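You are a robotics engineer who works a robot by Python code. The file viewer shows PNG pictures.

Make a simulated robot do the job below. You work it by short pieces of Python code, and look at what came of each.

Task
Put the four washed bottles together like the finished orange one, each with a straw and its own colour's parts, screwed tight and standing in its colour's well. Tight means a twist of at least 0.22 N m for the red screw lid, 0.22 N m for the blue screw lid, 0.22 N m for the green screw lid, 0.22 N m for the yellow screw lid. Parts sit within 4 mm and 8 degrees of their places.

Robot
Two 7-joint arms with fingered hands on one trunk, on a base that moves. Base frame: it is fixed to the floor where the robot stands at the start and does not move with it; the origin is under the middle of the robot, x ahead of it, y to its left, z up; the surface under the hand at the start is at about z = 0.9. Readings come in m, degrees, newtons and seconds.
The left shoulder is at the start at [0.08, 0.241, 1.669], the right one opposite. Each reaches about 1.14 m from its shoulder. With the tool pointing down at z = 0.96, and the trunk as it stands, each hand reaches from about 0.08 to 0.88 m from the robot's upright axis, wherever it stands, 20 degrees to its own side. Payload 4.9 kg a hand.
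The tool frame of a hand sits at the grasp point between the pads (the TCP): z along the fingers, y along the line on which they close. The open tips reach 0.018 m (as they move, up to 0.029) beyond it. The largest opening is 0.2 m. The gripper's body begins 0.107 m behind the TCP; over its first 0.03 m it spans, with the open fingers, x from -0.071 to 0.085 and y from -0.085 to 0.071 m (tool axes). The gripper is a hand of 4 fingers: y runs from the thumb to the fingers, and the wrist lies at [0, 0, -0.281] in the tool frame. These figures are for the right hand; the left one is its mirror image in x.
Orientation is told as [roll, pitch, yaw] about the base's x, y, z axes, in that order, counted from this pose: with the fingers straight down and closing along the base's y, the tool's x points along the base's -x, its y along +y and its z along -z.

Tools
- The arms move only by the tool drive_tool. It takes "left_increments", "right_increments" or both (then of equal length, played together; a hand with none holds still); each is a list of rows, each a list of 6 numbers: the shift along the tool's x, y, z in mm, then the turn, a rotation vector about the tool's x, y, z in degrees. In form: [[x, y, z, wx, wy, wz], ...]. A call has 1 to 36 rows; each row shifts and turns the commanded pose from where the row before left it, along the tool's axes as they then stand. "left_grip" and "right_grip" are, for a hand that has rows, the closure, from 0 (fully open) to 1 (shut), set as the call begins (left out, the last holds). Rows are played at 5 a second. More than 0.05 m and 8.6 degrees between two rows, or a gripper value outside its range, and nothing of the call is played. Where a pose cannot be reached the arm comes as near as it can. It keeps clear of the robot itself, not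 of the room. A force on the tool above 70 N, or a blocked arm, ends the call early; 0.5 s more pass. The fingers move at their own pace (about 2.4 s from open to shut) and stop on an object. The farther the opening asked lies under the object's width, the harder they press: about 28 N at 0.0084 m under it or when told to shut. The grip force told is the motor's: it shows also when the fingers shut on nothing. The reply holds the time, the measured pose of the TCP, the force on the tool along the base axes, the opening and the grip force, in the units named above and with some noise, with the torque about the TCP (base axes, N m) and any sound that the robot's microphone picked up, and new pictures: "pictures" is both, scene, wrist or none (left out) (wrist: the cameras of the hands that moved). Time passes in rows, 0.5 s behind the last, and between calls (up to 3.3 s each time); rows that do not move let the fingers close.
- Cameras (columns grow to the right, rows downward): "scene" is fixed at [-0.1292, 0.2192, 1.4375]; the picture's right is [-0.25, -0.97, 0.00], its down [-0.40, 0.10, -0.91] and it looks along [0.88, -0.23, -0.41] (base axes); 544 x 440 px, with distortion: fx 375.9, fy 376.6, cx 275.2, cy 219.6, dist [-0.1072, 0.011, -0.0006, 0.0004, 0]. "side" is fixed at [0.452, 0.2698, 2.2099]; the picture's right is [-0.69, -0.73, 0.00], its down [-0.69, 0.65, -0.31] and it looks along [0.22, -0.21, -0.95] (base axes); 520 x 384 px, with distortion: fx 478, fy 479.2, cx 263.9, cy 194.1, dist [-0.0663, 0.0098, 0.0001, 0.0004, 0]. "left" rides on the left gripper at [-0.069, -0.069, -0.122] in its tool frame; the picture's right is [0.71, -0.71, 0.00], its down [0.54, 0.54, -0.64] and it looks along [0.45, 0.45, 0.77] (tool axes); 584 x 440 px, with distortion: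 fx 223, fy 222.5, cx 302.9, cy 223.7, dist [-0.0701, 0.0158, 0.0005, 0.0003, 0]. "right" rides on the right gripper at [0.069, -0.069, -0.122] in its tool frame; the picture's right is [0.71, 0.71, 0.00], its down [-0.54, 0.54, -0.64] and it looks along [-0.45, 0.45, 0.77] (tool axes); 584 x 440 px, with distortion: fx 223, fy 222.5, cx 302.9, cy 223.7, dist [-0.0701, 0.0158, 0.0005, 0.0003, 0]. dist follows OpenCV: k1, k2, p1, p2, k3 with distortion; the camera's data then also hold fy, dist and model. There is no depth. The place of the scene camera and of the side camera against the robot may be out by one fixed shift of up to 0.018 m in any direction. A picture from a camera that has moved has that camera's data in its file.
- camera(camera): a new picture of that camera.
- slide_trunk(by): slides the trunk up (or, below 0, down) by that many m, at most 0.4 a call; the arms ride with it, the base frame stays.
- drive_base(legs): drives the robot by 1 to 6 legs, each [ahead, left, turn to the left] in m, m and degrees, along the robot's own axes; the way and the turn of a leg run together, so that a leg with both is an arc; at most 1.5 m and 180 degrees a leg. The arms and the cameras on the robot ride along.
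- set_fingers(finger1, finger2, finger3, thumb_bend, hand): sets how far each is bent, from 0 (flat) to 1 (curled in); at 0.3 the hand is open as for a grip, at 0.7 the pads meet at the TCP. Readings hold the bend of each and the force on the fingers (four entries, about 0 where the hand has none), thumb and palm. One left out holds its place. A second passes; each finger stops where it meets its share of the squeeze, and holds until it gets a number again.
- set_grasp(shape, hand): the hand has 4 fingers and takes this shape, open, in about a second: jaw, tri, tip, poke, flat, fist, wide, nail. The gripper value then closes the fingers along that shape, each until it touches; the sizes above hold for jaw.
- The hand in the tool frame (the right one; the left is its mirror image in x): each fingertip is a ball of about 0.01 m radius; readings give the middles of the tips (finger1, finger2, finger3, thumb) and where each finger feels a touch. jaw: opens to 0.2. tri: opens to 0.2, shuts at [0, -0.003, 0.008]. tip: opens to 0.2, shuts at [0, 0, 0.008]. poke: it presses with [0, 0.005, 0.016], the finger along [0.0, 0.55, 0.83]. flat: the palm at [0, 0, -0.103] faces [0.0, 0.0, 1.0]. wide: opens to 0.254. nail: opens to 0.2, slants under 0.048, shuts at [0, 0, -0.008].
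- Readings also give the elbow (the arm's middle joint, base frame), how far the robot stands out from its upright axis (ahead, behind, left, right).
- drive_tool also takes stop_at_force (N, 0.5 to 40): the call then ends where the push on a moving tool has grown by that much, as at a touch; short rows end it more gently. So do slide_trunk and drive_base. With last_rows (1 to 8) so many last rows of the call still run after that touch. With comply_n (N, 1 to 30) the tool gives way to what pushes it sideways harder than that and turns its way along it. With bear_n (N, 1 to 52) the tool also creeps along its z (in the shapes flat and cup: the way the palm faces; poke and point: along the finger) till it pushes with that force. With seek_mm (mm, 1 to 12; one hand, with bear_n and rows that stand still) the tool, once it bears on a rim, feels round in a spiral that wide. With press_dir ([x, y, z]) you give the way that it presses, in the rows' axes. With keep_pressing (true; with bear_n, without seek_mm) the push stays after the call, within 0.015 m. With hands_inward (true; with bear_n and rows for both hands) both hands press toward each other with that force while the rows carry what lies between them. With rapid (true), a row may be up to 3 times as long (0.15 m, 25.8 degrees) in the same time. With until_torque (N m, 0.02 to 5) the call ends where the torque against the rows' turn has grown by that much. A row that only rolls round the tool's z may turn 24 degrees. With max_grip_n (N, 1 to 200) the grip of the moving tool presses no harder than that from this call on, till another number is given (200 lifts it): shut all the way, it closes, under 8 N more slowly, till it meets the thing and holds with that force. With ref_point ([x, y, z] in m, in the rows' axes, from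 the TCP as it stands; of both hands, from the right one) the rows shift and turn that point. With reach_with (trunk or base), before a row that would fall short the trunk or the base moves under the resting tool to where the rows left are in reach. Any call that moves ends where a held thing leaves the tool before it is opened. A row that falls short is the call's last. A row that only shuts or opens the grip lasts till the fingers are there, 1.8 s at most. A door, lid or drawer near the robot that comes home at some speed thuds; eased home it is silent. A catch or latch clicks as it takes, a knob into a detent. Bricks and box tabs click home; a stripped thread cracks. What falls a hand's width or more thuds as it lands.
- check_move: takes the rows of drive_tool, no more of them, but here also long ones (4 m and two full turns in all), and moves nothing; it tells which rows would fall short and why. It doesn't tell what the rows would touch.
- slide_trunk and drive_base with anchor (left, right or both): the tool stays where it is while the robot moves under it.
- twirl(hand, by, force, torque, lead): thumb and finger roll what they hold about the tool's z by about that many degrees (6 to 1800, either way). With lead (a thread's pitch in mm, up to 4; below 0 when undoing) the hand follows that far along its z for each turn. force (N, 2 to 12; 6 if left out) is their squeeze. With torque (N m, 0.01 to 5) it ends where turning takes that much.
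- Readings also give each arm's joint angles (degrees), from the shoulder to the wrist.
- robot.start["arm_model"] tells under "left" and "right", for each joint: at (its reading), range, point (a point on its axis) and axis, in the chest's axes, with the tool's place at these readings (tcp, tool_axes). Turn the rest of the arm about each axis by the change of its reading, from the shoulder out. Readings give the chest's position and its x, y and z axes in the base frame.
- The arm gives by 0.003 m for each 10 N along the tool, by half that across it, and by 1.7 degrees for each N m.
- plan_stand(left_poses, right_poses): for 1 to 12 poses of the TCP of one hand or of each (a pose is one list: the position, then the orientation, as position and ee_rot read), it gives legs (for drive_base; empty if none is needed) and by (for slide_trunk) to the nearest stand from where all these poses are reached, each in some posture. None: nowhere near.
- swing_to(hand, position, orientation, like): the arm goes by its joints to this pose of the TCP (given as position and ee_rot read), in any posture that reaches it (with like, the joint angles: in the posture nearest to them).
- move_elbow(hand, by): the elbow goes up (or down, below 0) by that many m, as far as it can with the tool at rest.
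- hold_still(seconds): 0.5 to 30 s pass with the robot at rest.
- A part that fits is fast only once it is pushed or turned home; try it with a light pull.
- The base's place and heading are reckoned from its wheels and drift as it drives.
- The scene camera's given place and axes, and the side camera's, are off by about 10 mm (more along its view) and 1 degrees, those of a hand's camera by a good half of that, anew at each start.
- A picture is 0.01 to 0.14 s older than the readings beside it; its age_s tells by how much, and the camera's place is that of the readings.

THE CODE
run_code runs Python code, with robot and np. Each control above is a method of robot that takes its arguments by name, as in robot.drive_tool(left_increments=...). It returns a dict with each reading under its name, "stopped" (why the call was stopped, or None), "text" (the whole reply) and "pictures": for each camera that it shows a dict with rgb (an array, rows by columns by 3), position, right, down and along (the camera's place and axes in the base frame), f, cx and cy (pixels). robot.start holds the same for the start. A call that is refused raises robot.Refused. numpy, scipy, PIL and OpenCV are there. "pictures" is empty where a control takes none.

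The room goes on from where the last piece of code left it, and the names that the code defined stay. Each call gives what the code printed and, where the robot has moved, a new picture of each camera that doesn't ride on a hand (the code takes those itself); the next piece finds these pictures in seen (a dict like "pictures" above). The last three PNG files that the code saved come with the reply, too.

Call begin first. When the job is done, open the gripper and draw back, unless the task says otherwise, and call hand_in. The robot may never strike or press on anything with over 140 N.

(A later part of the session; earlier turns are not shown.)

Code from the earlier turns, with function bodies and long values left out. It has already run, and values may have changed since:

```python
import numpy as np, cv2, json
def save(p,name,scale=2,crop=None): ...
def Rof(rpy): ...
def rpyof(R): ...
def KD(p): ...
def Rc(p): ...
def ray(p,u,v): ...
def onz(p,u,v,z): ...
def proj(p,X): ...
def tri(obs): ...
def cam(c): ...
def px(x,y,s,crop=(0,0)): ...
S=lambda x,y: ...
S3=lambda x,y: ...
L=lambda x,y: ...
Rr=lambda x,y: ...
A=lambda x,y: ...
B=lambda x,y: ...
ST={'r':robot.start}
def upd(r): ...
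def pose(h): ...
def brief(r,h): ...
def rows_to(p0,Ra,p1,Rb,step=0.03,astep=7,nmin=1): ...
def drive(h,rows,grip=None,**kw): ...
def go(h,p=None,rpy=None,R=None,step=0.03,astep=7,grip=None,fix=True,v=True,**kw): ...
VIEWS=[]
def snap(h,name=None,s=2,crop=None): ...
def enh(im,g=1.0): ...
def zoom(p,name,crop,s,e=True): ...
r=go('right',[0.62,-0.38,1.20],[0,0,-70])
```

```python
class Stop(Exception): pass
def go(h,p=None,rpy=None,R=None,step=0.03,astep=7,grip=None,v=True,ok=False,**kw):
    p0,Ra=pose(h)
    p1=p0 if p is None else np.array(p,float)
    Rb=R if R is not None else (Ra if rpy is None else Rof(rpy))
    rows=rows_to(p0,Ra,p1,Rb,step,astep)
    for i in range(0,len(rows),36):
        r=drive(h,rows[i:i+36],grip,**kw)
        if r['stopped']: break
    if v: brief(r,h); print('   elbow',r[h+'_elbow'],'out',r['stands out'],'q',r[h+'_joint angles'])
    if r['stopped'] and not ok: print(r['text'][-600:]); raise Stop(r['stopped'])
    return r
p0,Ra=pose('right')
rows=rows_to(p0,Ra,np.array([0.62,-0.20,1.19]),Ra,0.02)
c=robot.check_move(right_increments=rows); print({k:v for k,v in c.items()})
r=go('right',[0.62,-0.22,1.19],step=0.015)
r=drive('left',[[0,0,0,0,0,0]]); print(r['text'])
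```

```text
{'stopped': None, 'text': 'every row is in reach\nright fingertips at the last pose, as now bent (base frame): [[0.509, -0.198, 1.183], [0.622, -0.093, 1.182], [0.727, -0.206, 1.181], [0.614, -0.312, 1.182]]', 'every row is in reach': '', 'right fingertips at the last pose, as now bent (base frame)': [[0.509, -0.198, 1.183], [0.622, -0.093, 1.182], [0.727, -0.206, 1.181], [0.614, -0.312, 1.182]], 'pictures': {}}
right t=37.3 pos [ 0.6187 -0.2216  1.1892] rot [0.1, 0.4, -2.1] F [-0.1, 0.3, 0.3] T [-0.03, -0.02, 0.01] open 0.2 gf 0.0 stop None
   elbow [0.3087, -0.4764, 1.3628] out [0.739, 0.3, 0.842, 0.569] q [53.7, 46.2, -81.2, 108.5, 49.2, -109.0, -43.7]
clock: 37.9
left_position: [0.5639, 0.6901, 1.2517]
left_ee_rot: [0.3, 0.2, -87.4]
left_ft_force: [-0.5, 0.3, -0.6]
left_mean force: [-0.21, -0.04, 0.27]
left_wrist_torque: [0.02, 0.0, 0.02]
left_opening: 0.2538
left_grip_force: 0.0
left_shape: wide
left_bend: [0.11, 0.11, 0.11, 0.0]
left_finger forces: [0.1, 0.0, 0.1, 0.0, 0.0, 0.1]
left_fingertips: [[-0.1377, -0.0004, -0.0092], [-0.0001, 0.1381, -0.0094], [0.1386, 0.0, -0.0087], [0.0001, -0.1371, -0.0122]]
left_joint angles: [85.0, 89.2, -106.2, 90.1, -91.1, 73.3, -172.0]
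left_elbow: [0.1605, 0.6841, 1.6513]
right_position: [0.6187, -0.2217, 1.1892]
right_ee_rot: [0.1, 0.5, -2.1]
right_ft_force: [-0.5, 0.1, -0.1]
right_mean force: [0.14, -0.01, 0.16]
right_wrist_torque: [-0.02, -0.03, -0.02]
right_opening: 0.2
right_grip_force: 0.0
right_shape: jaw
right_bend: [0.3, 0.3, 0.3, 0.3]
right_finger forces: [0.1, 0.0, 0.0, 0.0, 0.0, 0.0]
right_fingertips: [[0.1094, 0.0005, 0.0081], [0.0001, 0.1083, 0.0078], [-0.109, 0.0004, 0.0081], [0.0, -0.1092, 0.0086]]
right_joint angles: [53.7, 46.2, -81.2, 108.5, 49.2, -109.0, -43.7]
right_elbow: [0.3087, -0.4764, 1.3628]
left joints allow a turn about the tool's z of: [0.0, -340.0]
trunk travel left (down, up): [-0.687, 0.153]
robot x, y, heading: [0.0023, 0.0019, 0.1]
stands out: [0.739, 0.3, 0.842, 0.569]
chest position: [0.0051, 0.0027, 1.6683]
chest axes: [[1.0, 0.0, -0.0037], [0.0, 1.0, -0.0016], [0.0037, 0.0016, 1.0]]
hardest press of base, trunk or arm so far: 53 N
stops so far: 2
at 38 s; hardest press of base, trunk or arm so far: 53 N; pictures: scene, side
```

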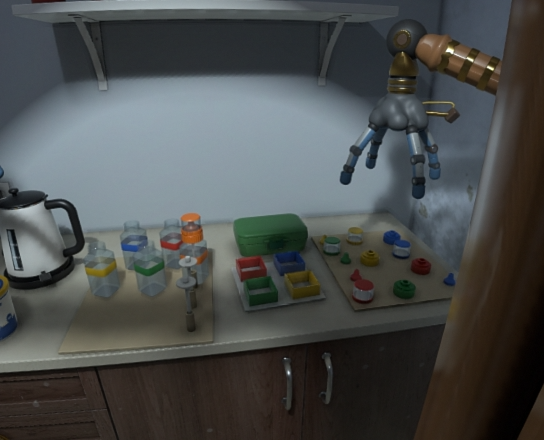

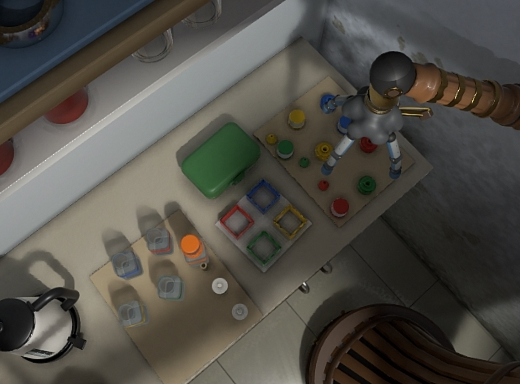

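```python
r=go('left',[0.50,0.40,1.25],[0,0,0])
r=upd(robot.drive_base(legs=[[0,0.20,0]])); print(r['text'])
```

```text
left t=41.0 pos [0.5012 0.4016 1.2504] rot [0.3, 0.1, 0.3] F [0.3, 0.3, 0.4] T [0.0, -0.02, 0.03] open 0.2538 gf 0.0 stop None
   elbow [0.1923, 0.6723, 1.6145] out [0.739, 0.3, 0.752, 0.571] q [80.0, 84.9, -106.7, 126.1, -104.4, 79.8, -41.5]
clock: 43.3
left_position: [0.5019, 0.6033, 1.2502]
left_ee_rot: [0.0, 0.2, -0.1]
left_ft_force: [-0.3, 0.1, -0.8]
left_wrist_torque: [-0.04, 0.0, 0.01]
left_opening: 0.2538
left_grip_force: 0.0
left_shape: wide
left_bend: [0.11, 0.11, 0.11, 0.0]
left_finger forces: [0.0, 0.0, 0.0, 0.1, 0.0, 0.1]
left_fingertips: [[-0.1377, -0.0004, -0.0092], [-0.0001, 0.1381, -0.0094], [0.1386, 0.0, -0.0087], [0.0001, -0.1371, -0.0122]]
left_joint angles: [80.0, 84.9, -106.7, 126.0, -104.2, 79.7, -41.9]
left_elbow: [0.1974, 0.8704, 1.6181]
right_position: [0.6183, -0.02, 1.1904]
right_ee_rot: [0.0, 0.4, -2.1]
right_ft_force: [-1.2, 0.1, 0.0]
right_wrist_torque: [-0.02, 0.01, 0.02]
right_opening: 0.2
right_grip_force: 0.0
right_shape: jaw
right_bend: [0.3, 0.3, 0.3, 0.3]
right_finger forces: [0.0, 0.0, 0.1, 0.1, 0.1, 0.1]
right_fingertips: [[0.1094, 0.0005, 0.0081], [0.0001, 0.1083, 0.0078], [-0.109, 0.0004, 0.0081], [0.0, -0.1092, 0.0086]]
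right_joint angles: [53.6, 46.2, -81.2, 108.6, 49.2, -109.1, -43.6]
right_elbow: [0.3064, -0.2777, 1.3638]
trunk travel left (down, up): [-0.687, 0.153]
robot x, y, heading: [0.0024, 0.1994, -0.3]
stands out: [0.738, 0.3, 0.755, 0.568]
chest position: [0.0062, 0.2051, 1.6687]
chest axes: [[1.0, -0.0001, -0.0037], [0.0001, 1.0, -0.0022], [0.0037, 0.0022, 1.0]]
hardest press of base, trunk or arm so far: 53 N
stops so far: 2
at 43 s; hardest press of base, trunk or arm so far: 53 N; pictures: scene, side
```

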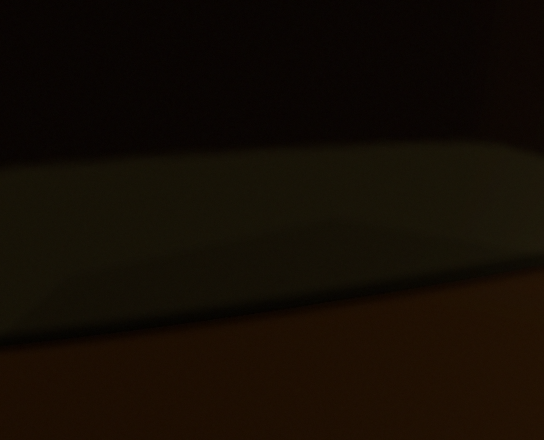

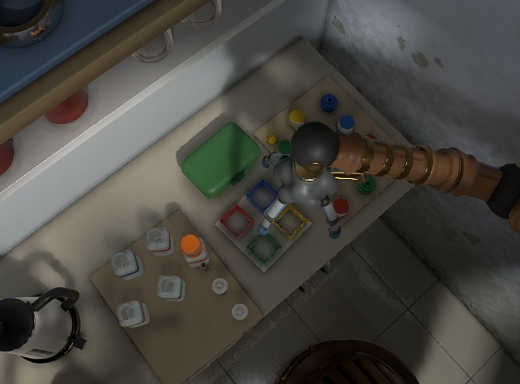

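```python
def go(h,p=None,rpy=None,R=None,step=0.03,astep=7,grip=None,v=True,ok=False,chunk=None,**kw):
    p0,Ra=pose(h)
    p1=p0 if p is None else np.array(p,float)
    Rb=R if R is not None else (Ra if rpy is None else Rof(rpy))
    rows=rows_to(p0,Ra,p1,Rb,step,astep)
    if len(rows)>3:
        for i in range(0,1):
            c=robot.check_move(**{h+'_increments':rows[:36]})
            if 'every row is in reach' not in c['text']: print(c['text']); raise Stop('reach')
    i=0
    while i<len(rows):
        n=chunk or 36
        if h=='right' and chunk is None:
            m=ST['r']['right_elbow'][1]+0.47
            n=int(np.clip(m/0.03,1,12))
        r=drive(h,rows[i:i+n],grip,**kw); i+=n
        if r['stopped']: break
        if h=='right' and r['right_elbow'][1]<-0.44: print(r['text']); raise Stop('elbow near wall')
    if v: brief(r,h); print('   elbow',r[h+'_elbow'],'out',r['stands out'],'q',r[h+'_joint angles'])
    if r['stopped'] and not ok: print(r['text'][-600:]); raise Stop(r['stopped'])
    return r
r=go('right',[0.45,-0.25,1.12],[0,0,0])
r=go('right',[0.30,-0.36,1.05],[0,0,-20]); snap('right','a.png')
r=go('right',[0.30,-0.34,1.05],[0,0,-130]); snap('right','b.png')
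```

```text
right t=47.7 pos [ 0.4505 -0.2484  1.122 ] rot [0.2, 0.3, 0.2] F [-0.2, 0.3, 0.6] T [-0.02, 0.0, -0.02] open 0.2 gf 0.0 stop None
   elbow [0.0697, -0.4113, 1.4263] out [0.653, 0.3, 0.751, 0.709] q [97.4, 58.6, -110.2, 120.3, 53.4, -90.6, -61.6]
clock: 50.3
left_position: [0.5008, 0.5999, 1.252]
left_ee_rot: [0.2, 0.1, 0.0]
left_ft_force: [0.1, 0.3, -0.2]
left_wrist_torque: [-0.01, -0.03, -0.02]
left_opening: 0.2538
left_grip_force: 0.0
left_shape: wide
left_bend: [0.11, 0.11, 0.11, 0.0]
left_finger forces: [0.0, 0.0, 0.0, 0.0, 0.0, 0.1]
left_fingertips: [[-0.1377, -0.0004, -0.0092], [-0.0001, 0.1381, -0.0094], [0.1386, 0.0, -0.0087], [0.0001, -0.1371, -0.0122]]
left_joint angles: [79.8, 84.9, -106.8, 125.7, -104.2, 79.7, -42.0]
left_elbow: [0.1973, 0.8738, 1.6191]
right_position: [0.4069, -0.2813, 1.0996]
right_ee_rot: [0.1, 0.1, -5.6]
right_ft_force: [0.4, -0.3, 0.1]
right_wrist_torque: [-0.02, 0.02, 0.01]
right_opening: 0.2
right_grip_force: 0.0
right_shape: jaw
right_bend: [0.3, 0.3, 0.3, 0.3]
right_finger forces: [0.1, 0.0, 0.0, 0.1, 0.0, 0.0]
right_fingertips: [[0.1094, 0.0005, 0.0081], [0.0001, 0.1083, 0.0078], [-0.109, 0.0004, 0.0081], [0.0, -0.1092, 0.0086]]
right_joint angles: [101.7, 66.9, -118.5, 121.0, 55.3, -79.9, -56.1]
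right_elbow: [0.0333, -0.4405, 1.4766]
right joints allow a turn about the tool's z of: [230.0, -140.0]
trunk travel left (down, up): [-0.687, 0.153]
robot x, y, heading: [0.0024, 0.1991, -0.3]
stands out: [0.651, 0.3, 0.751, 0.735]
chest position: [0.0033, 0.2007, 1.67]
chest axes: [[1.0, -0.0005, -0.0022], [0.0005, 1.0, 0.0002], [0.0022, -0.0002, 1.0]]
hardest press of base, trunk or arm so far: 53 N
stops so far: 2
Traceback (most recent call last):
  File "code15", line 24, in <module>
    r=go('right',[0.30,-0.36,1.05],[0,0,-20]); snap('right','a.png')
  File "code15", line 19, in go
    if h=='right' and r['right_elbow'][1]<-0.44: print(r['text']); raise Stop('elbow near wall')
                                                                   ^^^^^^^^^^^^^^^^^^^^^^^^^^^^^
Stop: elbow near wall
at 50 s; hardest press of base, trunk or arm so far: 53 N; pictures: scene, side
```

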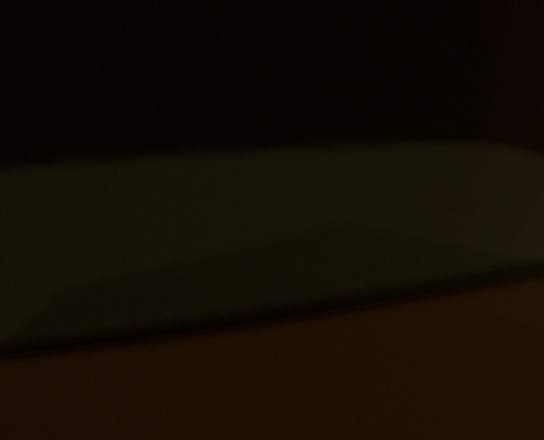

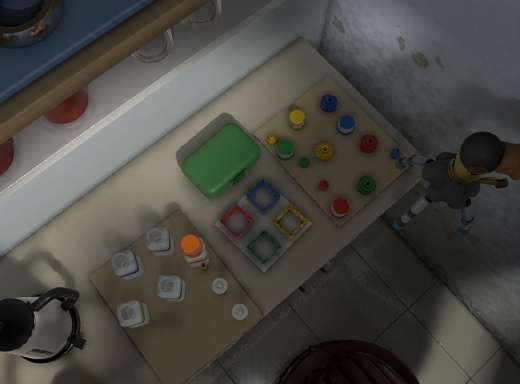

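```python
r=upd(robot.move_elbow(hand='right',by=-0.15)); print(r['right_elbow'],r['stands out'],r['right_joint angles'],r['stopped'])
p=snap('right'); save(enh(p['rgb'],0.7),'a.png',2)
r=go('right',None,[0,0,-90],chunk=2); p=snap('right'); save(enh(p['rgb'],0.7),'b.png',2)
save(enh(cam('side')['rgb'][200:,250:],0.7),'c.png',4)
```

```text
[0.0115, -0.4105, 1.4216] [0.652, 0.3, 0.751, 0.699] [106.5, 58.5, -114.4, 121.0, 51.2, -88.0, -62.3] None
view 13
clock: 53.8
left_position: [0.5026, 0.5994, 1.252]
left_ee_rot: [0.2, 0.2, 0.0]
left_ft_force: [-0.1, -0.6, 0.5]
left_wrist_torque: [0.04, -0.01, 0.0]
left_opening: 0.2538
left_grip_force: 0.1
left_shape: wide
left_bend: [0.11, 0.11, 0.11, 0.0]
left_finger forces: [0.0, 0.0, 0.0, 0.0, 0.0, 0.0]
left_fingertips: [[-0.1377, -0.0004, -0.0092], [-0.0001, 0.1381, -0.0094], [0.1386, 0.0, -0.0087], [0.0001, -0.1371, -0.0122]]
left_joint angles: [79.8, 84.8, -106.8, 125.6, -104.3, 79.7, -42.1]
left_elbow: [0.1993, 0.8707, 1.6197]
right_position: [0.4074, -0.2817, 1.0995]
right_ee_rot: [0.0, 0.2, -44.9]
right_ft_force: [-0.4, -0.3, -0.8]
right_wrist_torque: [0.0, 0.0, -0.01]
right_opening: 0.2
right_grip_force: 0.1
right_shape: jaw
right_bend: [0.3, 0.3, 0.3, 0.3]
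right_finger forces: [0.0, 0.0, 0.1, 0.1, 0.1, 0.1]
right_fingertips: [[0.1094, 0.0005, 0.0081], [0.0001, 0.1083, 0.0078], [-0.109, 0.0004, 0.0081], [0.0, -0.1092, 0.0086]]
right_joint angles: [100.9, 68.4, -119.3, 121.0, 55.8, -78.3, -15.7]
right_elbow: [0.0369, -0.4479, 1.487]
right joints allow a turn about the tool's z of: [190.0, -180.0]
trunk travel left (down, up): [-0.687, 0.153]
robot x, y, heading: [0.0024, 0.1991, -0.3]
stands out: [0.652, 0.3, 0.751, 0.739]
chest position: [0.005, 0.2014, 1.6702]
chest axes: [[1.0, -0.0005, -0.0027], [0.0005, 1.0, 0.0002], [0.0027, -0.0002, 1.0]]
hardest press of base, trunk or arm so far: 53 N
stops so far: 2
Traceback (most recent call last):
  File "code16", line 4, in <module>
    r=go('right',None,[0,0,-90],chunk=2); p=snap('right'); save(enh(p['rgb'],0.7),'b.png',2)
  File "code15", line 19, in go
    if h=='right' and r['right_elbow'][1]<-0.44: print(r['text']); raise Stop('elbow near wall')
                                                                   ^^^^^^^^^^^^^^^^^^^^^^^^^^^^^
Stop: elbow near wall
at 54 s; hardest press of base, trunk or arm so far: 53 N; pictures: scene, side, a.png
```

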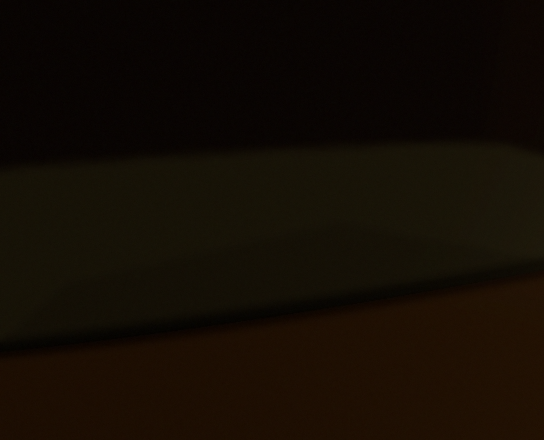

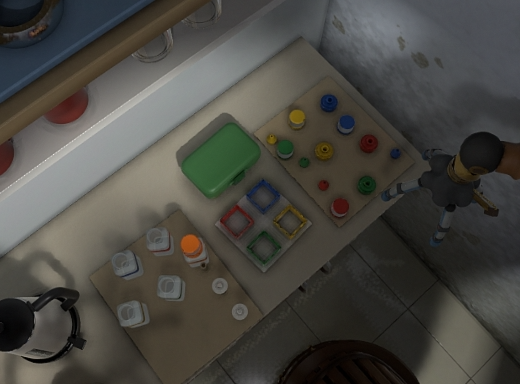

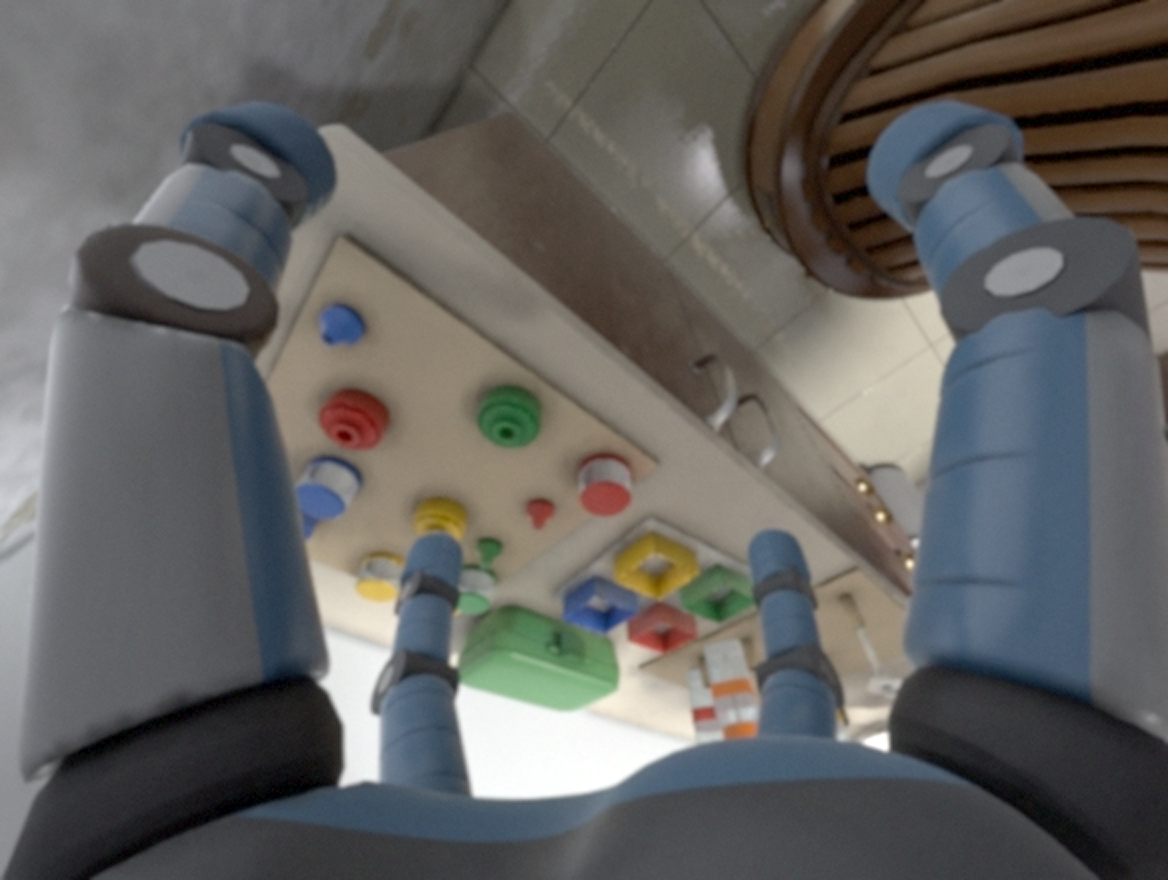

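```python
r=upd(robot.drive_base(legs=[[0,0.07,0]])); print(r['robot x, y, heading'],r['right_elbow'],r['stands out'],r['stopped'])
r=go('right',[0.30,-0.30,1.05],[0,0,0])
r=go('right',[0.28,-0.39,1.0],[0,0,0],step=0.02); p=snap('right'); save(enh(p['rgb'],0.6),'a.png',2)
r=go('right',[0.28,-0.33,1.05],[0,0,0],step=0.02)
r=go('right',[0.28,-0.33,1.05],[0,0,120]); p=snap('right'); save(enh(p['rgb'],0.6),'b.png',2)
```

```text
[-0.0004, 0.2724, -0.1] [0.0407, -0.3739, 1.4859] [0.652, 0.3, 0.756, 0.735] None
right t=58.5 pos [ 0.2999 -0.3039  1.0481] rot [0.1, -0.1, 0.0] F [0.5, 0.1, -0.3] T [0.03, 0.0, -0.02] open 0.2 gf 0.0 stop None
   elbow [0.0067, -0.4093, 1.6062] out [0.652, 0.3, 0.75, 0.76] q [103.4, 85.6, -137.9, 116.7, 59.0, -51.0, -63.6]
right t=62.3 pos [ 0.2802 -0.3899  0.9987] rot [0.1, -0.1, -0.1] F [0.0, -0.1, 1.2] T [0.04, -0.01, 0.04] open 0.2 gf 0.0 stop None
   elbow [0.0033, -0.4063, 1.5942] out [0.652, 0.3, 0.75, 0.781] q [103.6, 84.0, -140.3, 102.4, 67.3, -43.3, -78.5]
view 14
right t=64.2 pos [ 0.279  -0.3296  1.052 ] rot [0.0, -0.1, -0.1] F [0.6, 0.0, -0.1] T [0.01, 0.05, 0.0] open 0.2 gf 0.1 stop None
   elbow [-0.0104, -0.4066, 1.6237] out [0.652, 0.3, 0.75, 0.758] q [105.2, 87.7, -139.1, 115.4, 60.9, -48.1, -67.3]
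right hand would fall short: row 18 (row 18: joint 3, 7 at its end (1 is at the shoulder); short by 0.001 m and 6.0 degrees; another posture of the arm reaches the last pose; with reach_with the robot looks for a place from which the rows are in reach)
right fingertips at the last pose, as now bent (base frame): [[0.335, -0.425, 1.041], [0.186, -0.385, 1.041], [0.225, -0.236, 1.041], [0.375, -0.276, 1.041]]
Traceback (most recent call last):
  File "code17", line 6, in <module>
    r=go('right',[0.28,-0.33,1.05],[0,0,120]); p=snap('right'); save(enh(p['rgb'],0.6),'b.png',2)
  File "code15", line 10, in go
    if 'every row is in reach' not in c['text']: print(c['text']); raise Stop('reach')
                                                                   ^^^^^^^^^^^^^^^^^^^
Stop: reach
at 64 s; hardest press of base, trunk or arm so far: 53 N; pictures: scene, side, a.png
```

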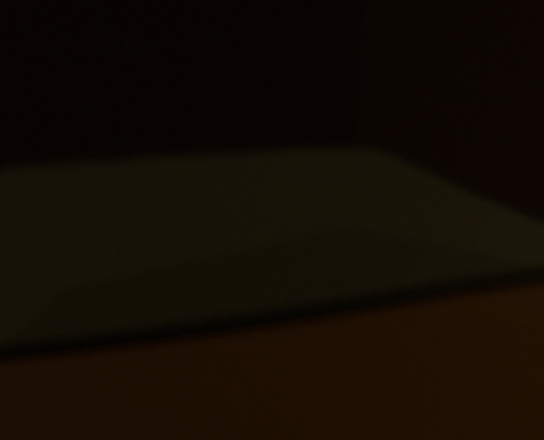

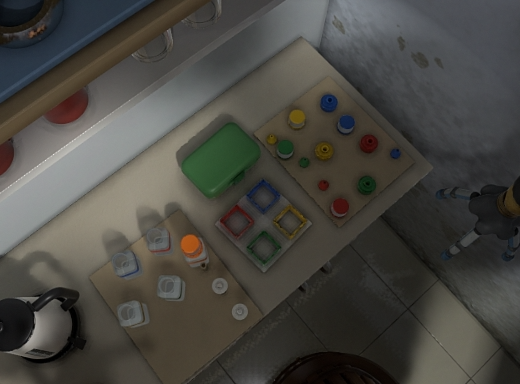

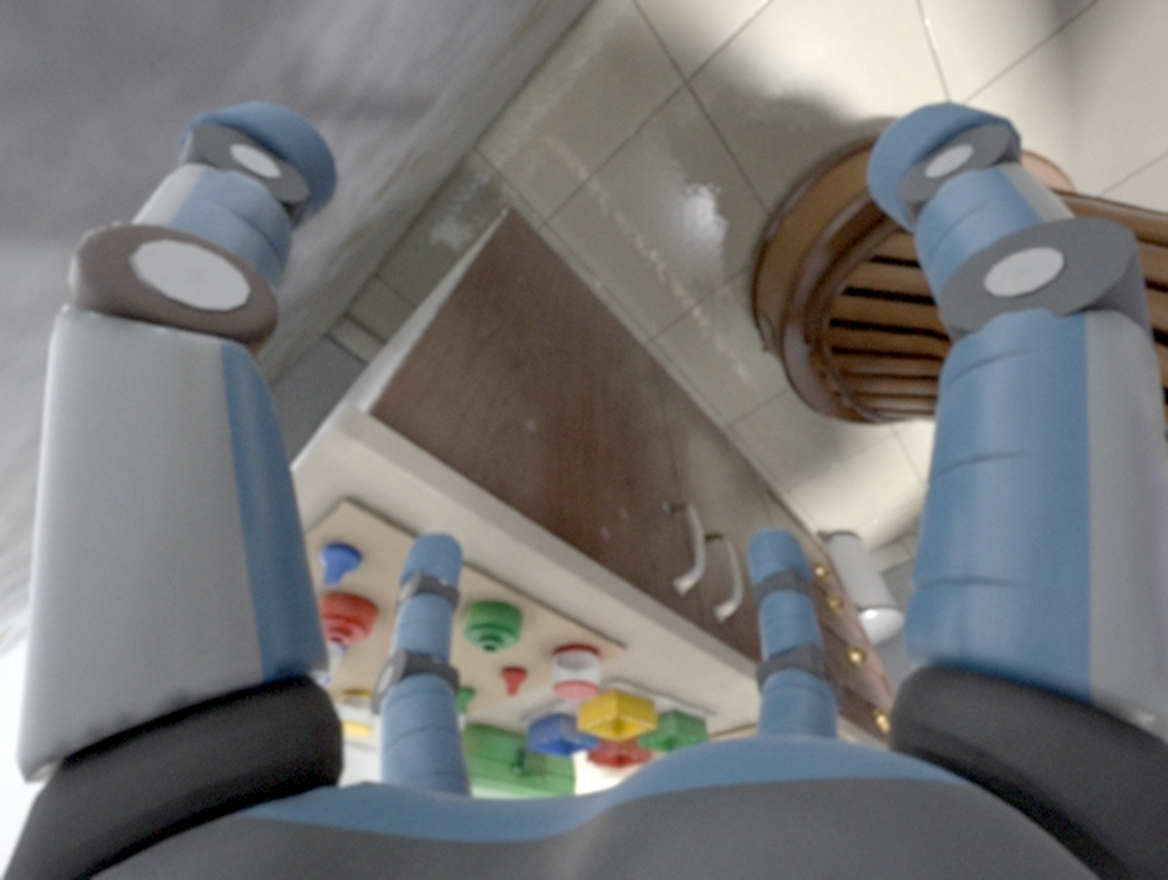

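```python
r=go('right',[0.28,-0.30,1.05],[0,0,105]); p=snap('right'); save(enh(p['rgb'],0.6),'a.png',2)
r=go('right',[0.50,-0.20,1.17],[0,0,0])
r=go('left',[0.25,0.90,1.15],[0,0,45]); p=snap('left'); save(enh(p['rgb'],0.6),'b.png',2)
r=go('left',[0.40,0.98,1.17],[0,0,-45]); p=snap('left'); save(enh(p['rgb'],0.6),'c.png',2)
```

```text
right t=75.4 pos [ 0.2799 -0.3009  1.0497] rot [0.3, -0.3, 105.3] F [0.7, -0.1, -0.1] T [-0.02, 0.01, -0.02] open 0.2 gf 0.1 stop None
   elbow [0.0557, -0.4189, 1.661] out [0.652, 0.3, 0.751, 0.764] q [95.9, 94.8, -146.8, 119.4, 58.6, -40.1, -159.4]
view 15
right t=85.5 pos [ 0.4997 -0.1996  1.1697] rot [-0.3, 0.1, -0.2] F [-0.6, 0.2, -0.1] T [-0.01, 0.02, -0.01] open 0.2 gf 0.1 stop None
   elbow [0.151, -0.4015, 1.564] out [0.652, 0.3, 0.751, 0.756] q [85.6, 78.8, -112.3, 117.0, 69.0, -76.1, -53.5]
left t=89.0 pos [0.247  0.9021 1.1491] rot [-0.2, 0.2, 44.9] F [1.0, -0.2, -0.5] T [0.02, 0.03, 0.02] open 0.2538 gf 0.1 stop None
   elbow [-0.0217, 0.939, 1.7449] out [0.619, 0.3, 0.746, 0.755] q [106.9, 104.3, -139.0, 122.8, -106.4, 41.3, -28.3]
view 16
left t=92.3 pos [0.4005 0.9812 1.1693] rot [0.2, 0.2, -44.8] F [-0.3, -0.3, 0.0] T [0.02, 0.03, 0.01] open 0.2538 gf 0.1 stop None
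   elbow [0.0999, 0.9545, 1.7381] out [0.619, 0.3, 0.825, 0.755] q [91.3, 103.1, -133.9, 102.4, -84.2, 44.9, -131.4]
view 17
at 92 s; hardest press of base, trunk or arm so far: 53 N; pictures: scene, side, a.png, b.png, c.png
```

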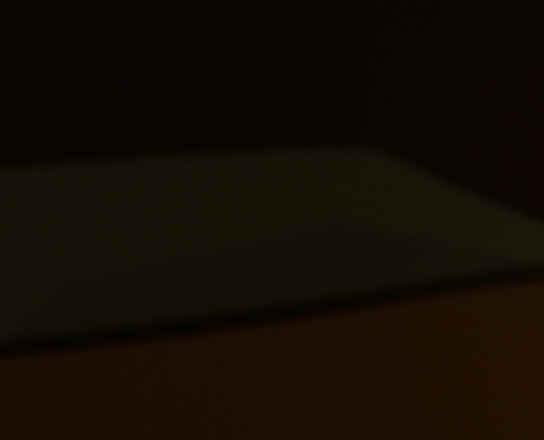

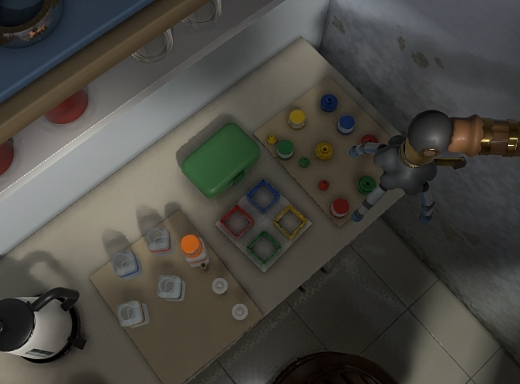

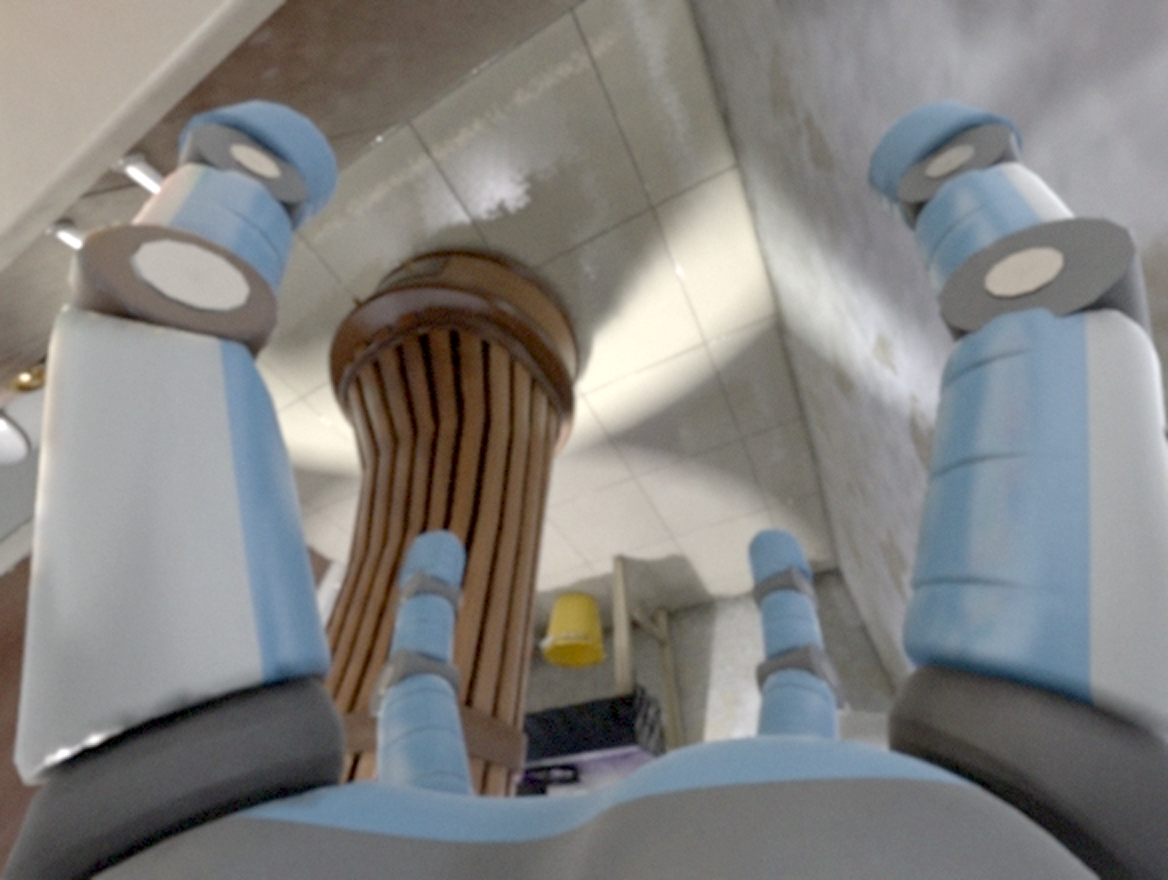

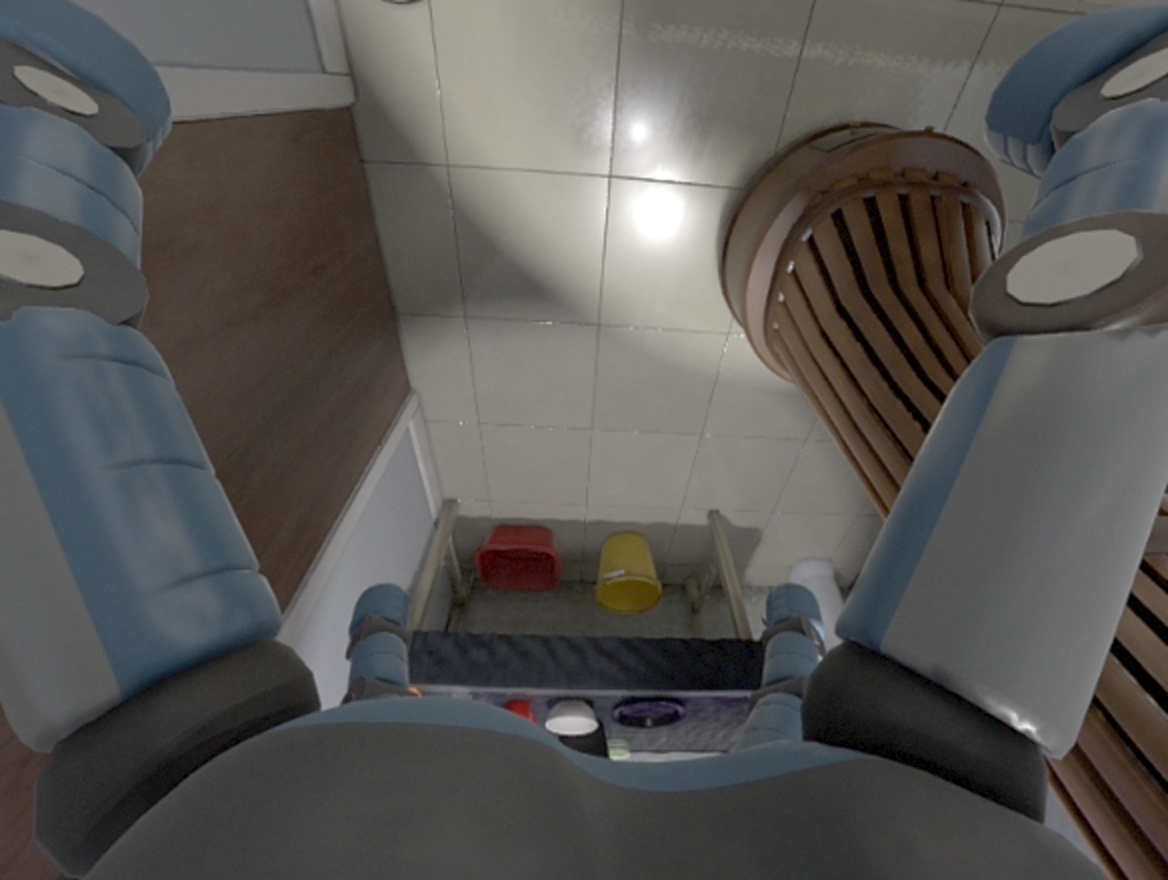

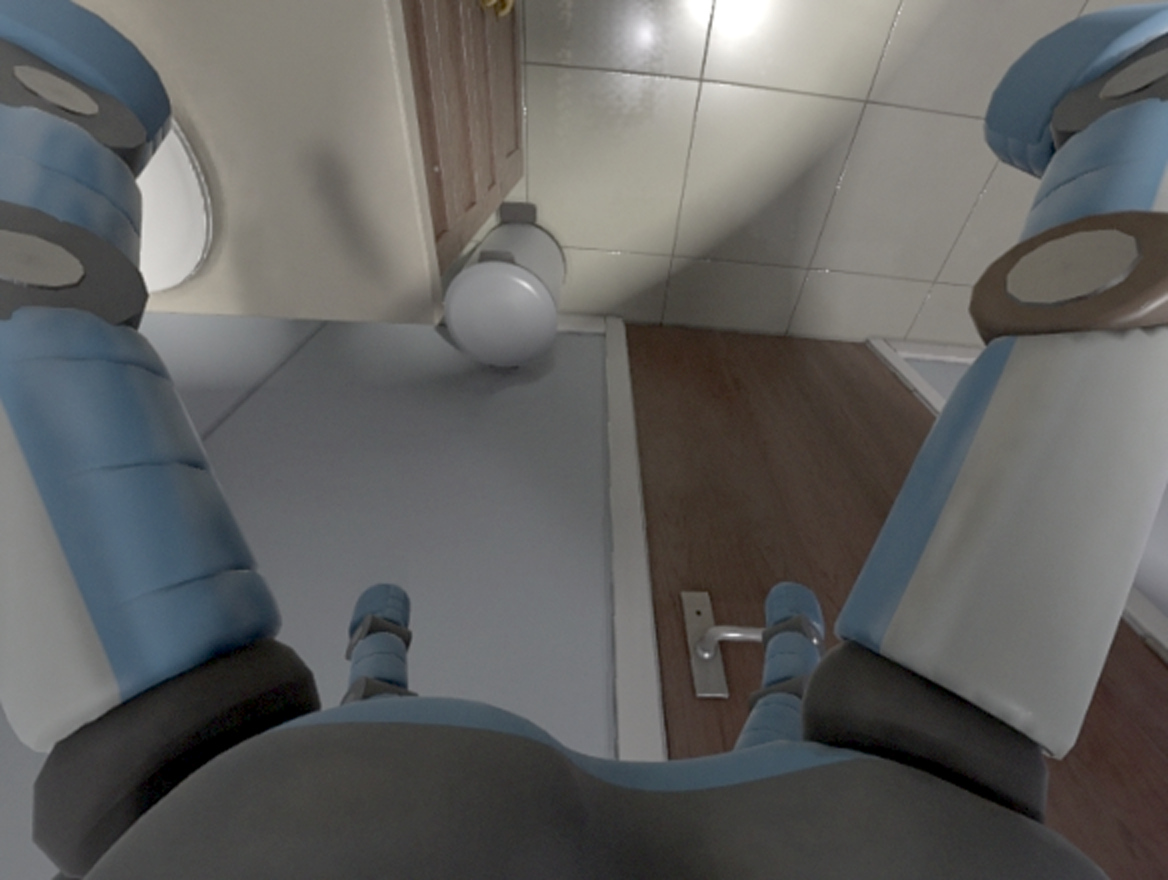

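```python
r=go('left',[0.50,0.95,1.24],[0,0,30],v=False)
r=go('left',[0.76,0.92,1.22],[0,0,180]); p=snap('left'); save(enh(p['rgb'],0.7),'a.png',2)
r=go('left',[0.68,1.05,1.18],[0,0,200]); p=snap('left'); save(enh(p['rgb'],0.7),'b.png',2)
```

```text
left t=99.8 pos [0.761  0.9191 1.2185] rot [0.1, 0.3, 180.0] F [-0.2, -0.1, -0.2] T [-0.04, 0.0, 0.0] open 0.2538 gf 0.2 stop None
   elbow [0.3768, 0.8475, 1.6668] out [0.912, 0.3, 0.798, 0.758] q [52.9, 94.1, -125.2, 54.9, -64.3, 64.1, 84.8]
view 18
left t=101.5 pos [0.6831 1.0507 1.1811] rot [-0.2, -0.2, -160.3] F [-0.5, -0.2, 0.7] T [0.01, 0.04, 0.01] open 0.2538 gf 0.1 stop None
   elbow [0.3339, 0.8793, 1.6246] out [0.827, 0.3, 0.924, 0.756] q [59.8, 87.8, -124.6, 44.1, -65.3, 65.1, 89.2]
view 19
at 102 s; hardest press of base, trunk or arm so far: 53 N; pictures: scene, side, a.png, b.png
```

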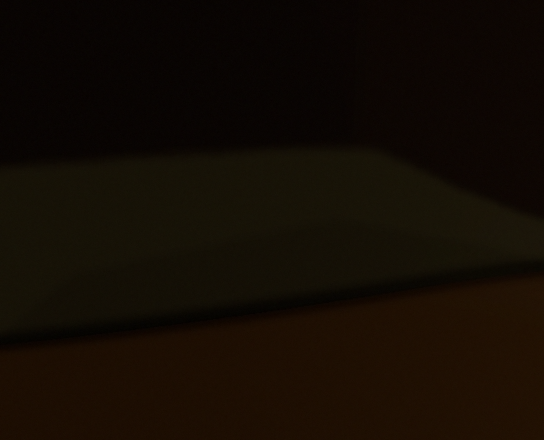

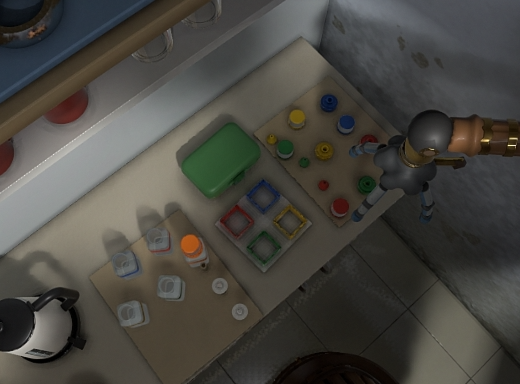

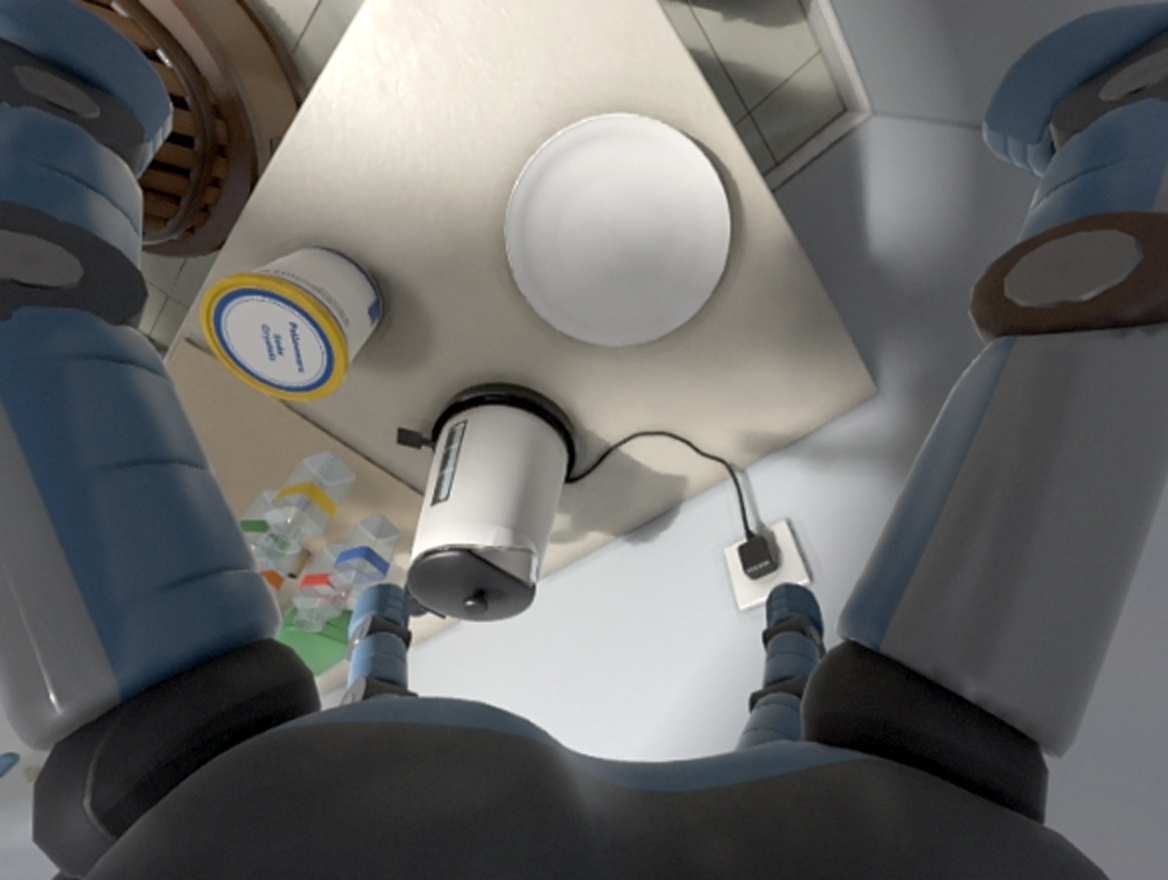

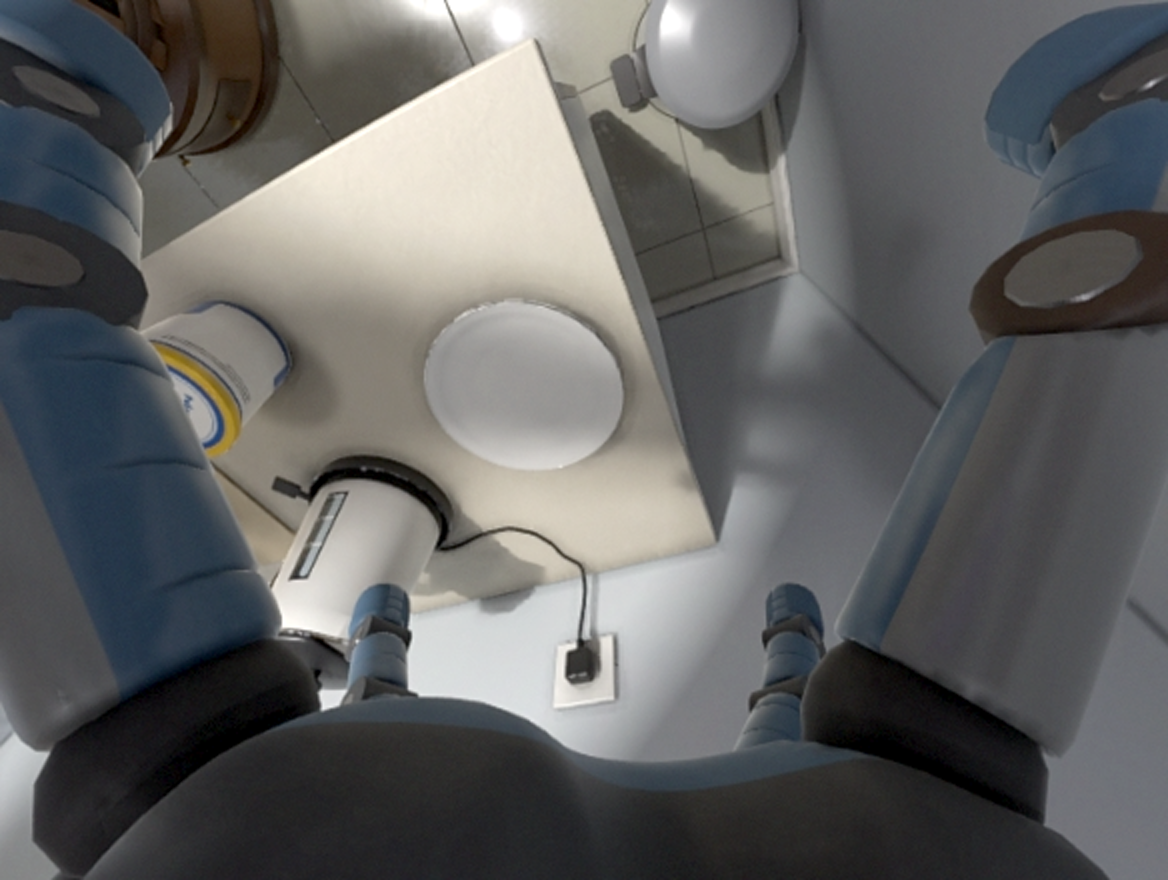

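```python
r=go('left',[0.50,0.70,1.28],[0,0,90],v=False)
r=go('left',[0.50,0.45,1.30],[0,0,20])
r=go('right',[0.52,-0.18,1.28],[0,0,0])
r=upd(robot.drive_base(legs=[[0.10,0.0,0]])); print(r['robot x, y, heading'],r['right_elbow'],r['stands out'],r['stopped'])
r=upd(robot.slide_trunk(by=-0.10)); print(r['text'])
```

```text
left t=108.7 pos [0.4967 0.4501 1.3012] rot [0.1, 0.1, 19.8] F [0.1, 1.0, -0.1] T [-0.03, -0.01, 0.02] open 0.2538 gf 0.0 stop None
   elbow [0.3982, 0.8072, 1.7752] out [0.641, 0.3, 0.625, 0.759] q [48.1, 106.0, -112.6, 132.6, -93.1, 62.7, 11.9]
right t=110.3 pos [ 0.5212 -0.1779  1.282 ] rot [-0.3, -0.1, 0.0] F [-0.4, 0.1, 0.1] T [-0.01, -0.02, 0.0] open 0.2 gf 0.1 stop None
   elbow [0.1763, -0.4069, 1.6231] out [0.641, 0.3, 0.627, 0.759] q [82.9, 85.3, -101.2, 122.0, 79.6, -83.1, -49.8]
[0.1015, 0.27, 0.2] [0.2766, -0.407, 1.6203] [0.642, 0.3, 0.626, 0.76] None
clock: 114.1
left_position: [0.5946, 0.4521, 1.2018]
left_ee_rot: [0.1, 0.1, 19.9]
left_ft_force: [0.0, 0.0, -0.2]
left_wrist_torque: [-0.01, 0.0, -0.01]
left_opening: 0.2538
left_grip_force: 0.0
left_shape: wide
left_bend: [0.11, 0.11, 0.11, 0.0]
left_finger forces: [0.0, 0.0, 0.1, 0.0, 0.0, 0.0]
left_fingertips: [[-0.1377, -0.0004, -0.0092], [-0.0001, 0.1381, -0.0094], [0.1386, 0.0, -0.0087], [0.0001, -0.1371, -0.0122]]
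left_joint angles: [48.1, 106.0, -112.7, 132.6, -93.2, 62.7, 12.0]
left_elbow: [0.4983, 0.8078, 1.6776]
right_position: [0.6188, -0.1771, 1.1819]
right_ee_rot: [-0.2, -0.1, 0.1]
right_ft_force: [0.0, -1.4, 0.6]
right_wrist_torque: [0.02, 0.0, 0.0]
right_opening: 0.2
right_grip_force: 0.1
right_shape: jaw
right_bend: [0.3, 0.3, 0.3, 0.3]
right_finger forces: [0.0, 0.0, 0.1, 0.0, 0.0, 0.1]
right_fingertips: [[0.1094, 0.0005, 0.0081], [0.0001, 0.1083, 0.0078], [-0.109, 0.0004, 0.0081], [0.0, -0.1092, 0.0086]]
right_joint angles: [83.0, 85.2, -101.3, 121.9, 79.5, -83.0, -49.9]
right_elbow: [0.2741, -0.4082, 1.5226]
trunk travel left (down, up): [-0.585, 0.255]
robot x, y, heading: [0.1012, 0.27, 0.1]
stands out: [0.64, 0.3, 0.626, 0.76]
chest position: [0.1051, 0.2686, 1.5667]
chest axes: [[1.0, 0.0008, -0.0033], [-0.0008, 1.0, 0.001], [0.0033, -0.001, 1.0]]
hardest press of base, trunk or arm so far: 53 N
stops so far: 2
at 114 s; hardest press of base, trunk or arm so far: 53 N; pictures: scene, side
```

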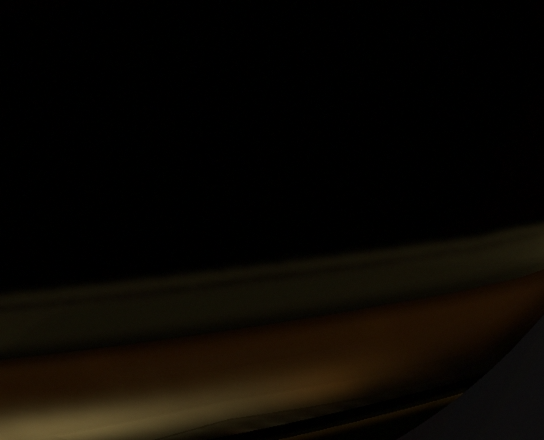

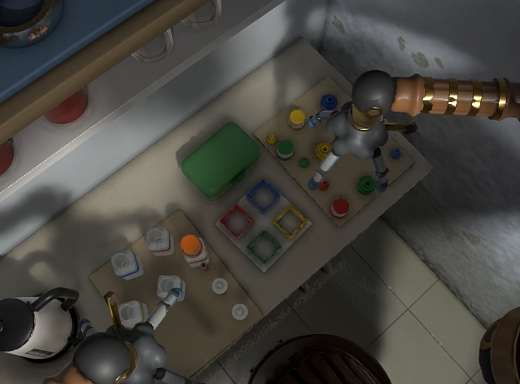

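```python
for i in range(4):
    r=upd(robot.hold_still(seconds=0.5)); p=cam('right'); print(r['right_position'],r['right_ee_rot'],p['position'],p['along'])
def snap(h,name=None,s=2,crop=None,n=1,g=None):
    ps=[cam(h) for i in range(n)]
    p=ps[0]
    if n>1: p['rgb']=np.mean([q['rgb'].astype(np.float32) for q in ps],0).round().astype(np.uint8)
    # tool pose from the camera's data
    Rn,tn=NOM[h]
    U,_,Vt=np.linalg.svd(Rc(p)); R=U@Vt@Rn.T
    p['R']=R; p['tcp']=np.array(p['position'])-R@tn; p['h']=h; VIEWS.append(p)
    if name: save(p if g is None else enh(p['rgb'],g),name,s,crop)
    print('view',len(VIEWS)-1,p['tcp'],rpyof(R))
    return p
NOM={}
for h in ('left','right'):
    Rs=[];ts=[]
    for p in VIEWS:
        if p['h']==h: Rs.append(p['R'].T@Rc(p)); ts.append(p['R'].T@(p['position']-p['tcp']))
    U,_,Vt=np.linalg.svd(np.mean(Rs,0)); NOM[h]=(U@Vt,np.mean(ts,0)); print(NOM[h],np.std(ts,0))
```

```text
[0.6192, -0.1771, 1.1811] [-0.2, -0.1, 0.1] [ 0.5509 -0.2448  1.3042] [ 0.4549  0.4519 -0.7674]
[0.6192, -0.1772, 1.1811] [-0.2, -0.1, 0.1] [ 0.5509 -0.2449  1.3042] [ 0.455   0.4517 -0.7674]
[0.6191, -0.1772, 1.1811] [-0.2, -0.1, 0.1] [ 0.5508 -0.2448  1.3042] [ 0.4551  0.4518 -0.7673]
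[0.6191, -0.1772, 1.181] [-0.2, -0.1, 0.1] [ 0.5508 -0.2448  1.3042] [ 0.455   0.4518 -0.7674]
(array([[ 0.7072,  0.5419,  0.4542],
       [-0.7071,  0.5414,  0.4549],
       [ 0.0006, -0.6428,  0.766 ]]), array([-0.0685, -0.0684, -0.1212])) [0.0013 0.0017 0.0007]
(array([[ 0.7072, -0.5417, -0.4544],
       [ 0.707 ,  0.5422,  0.454 ],
       [ 0.0004, -0.6423,  0.7664]]), array([ 0.0695, -0.068 , -0.1224])) [0.0004 0.0003 0.0007]
at 116 s; hardest press of base, trunk or arm so far: 53 N; pictures: scene, side
```

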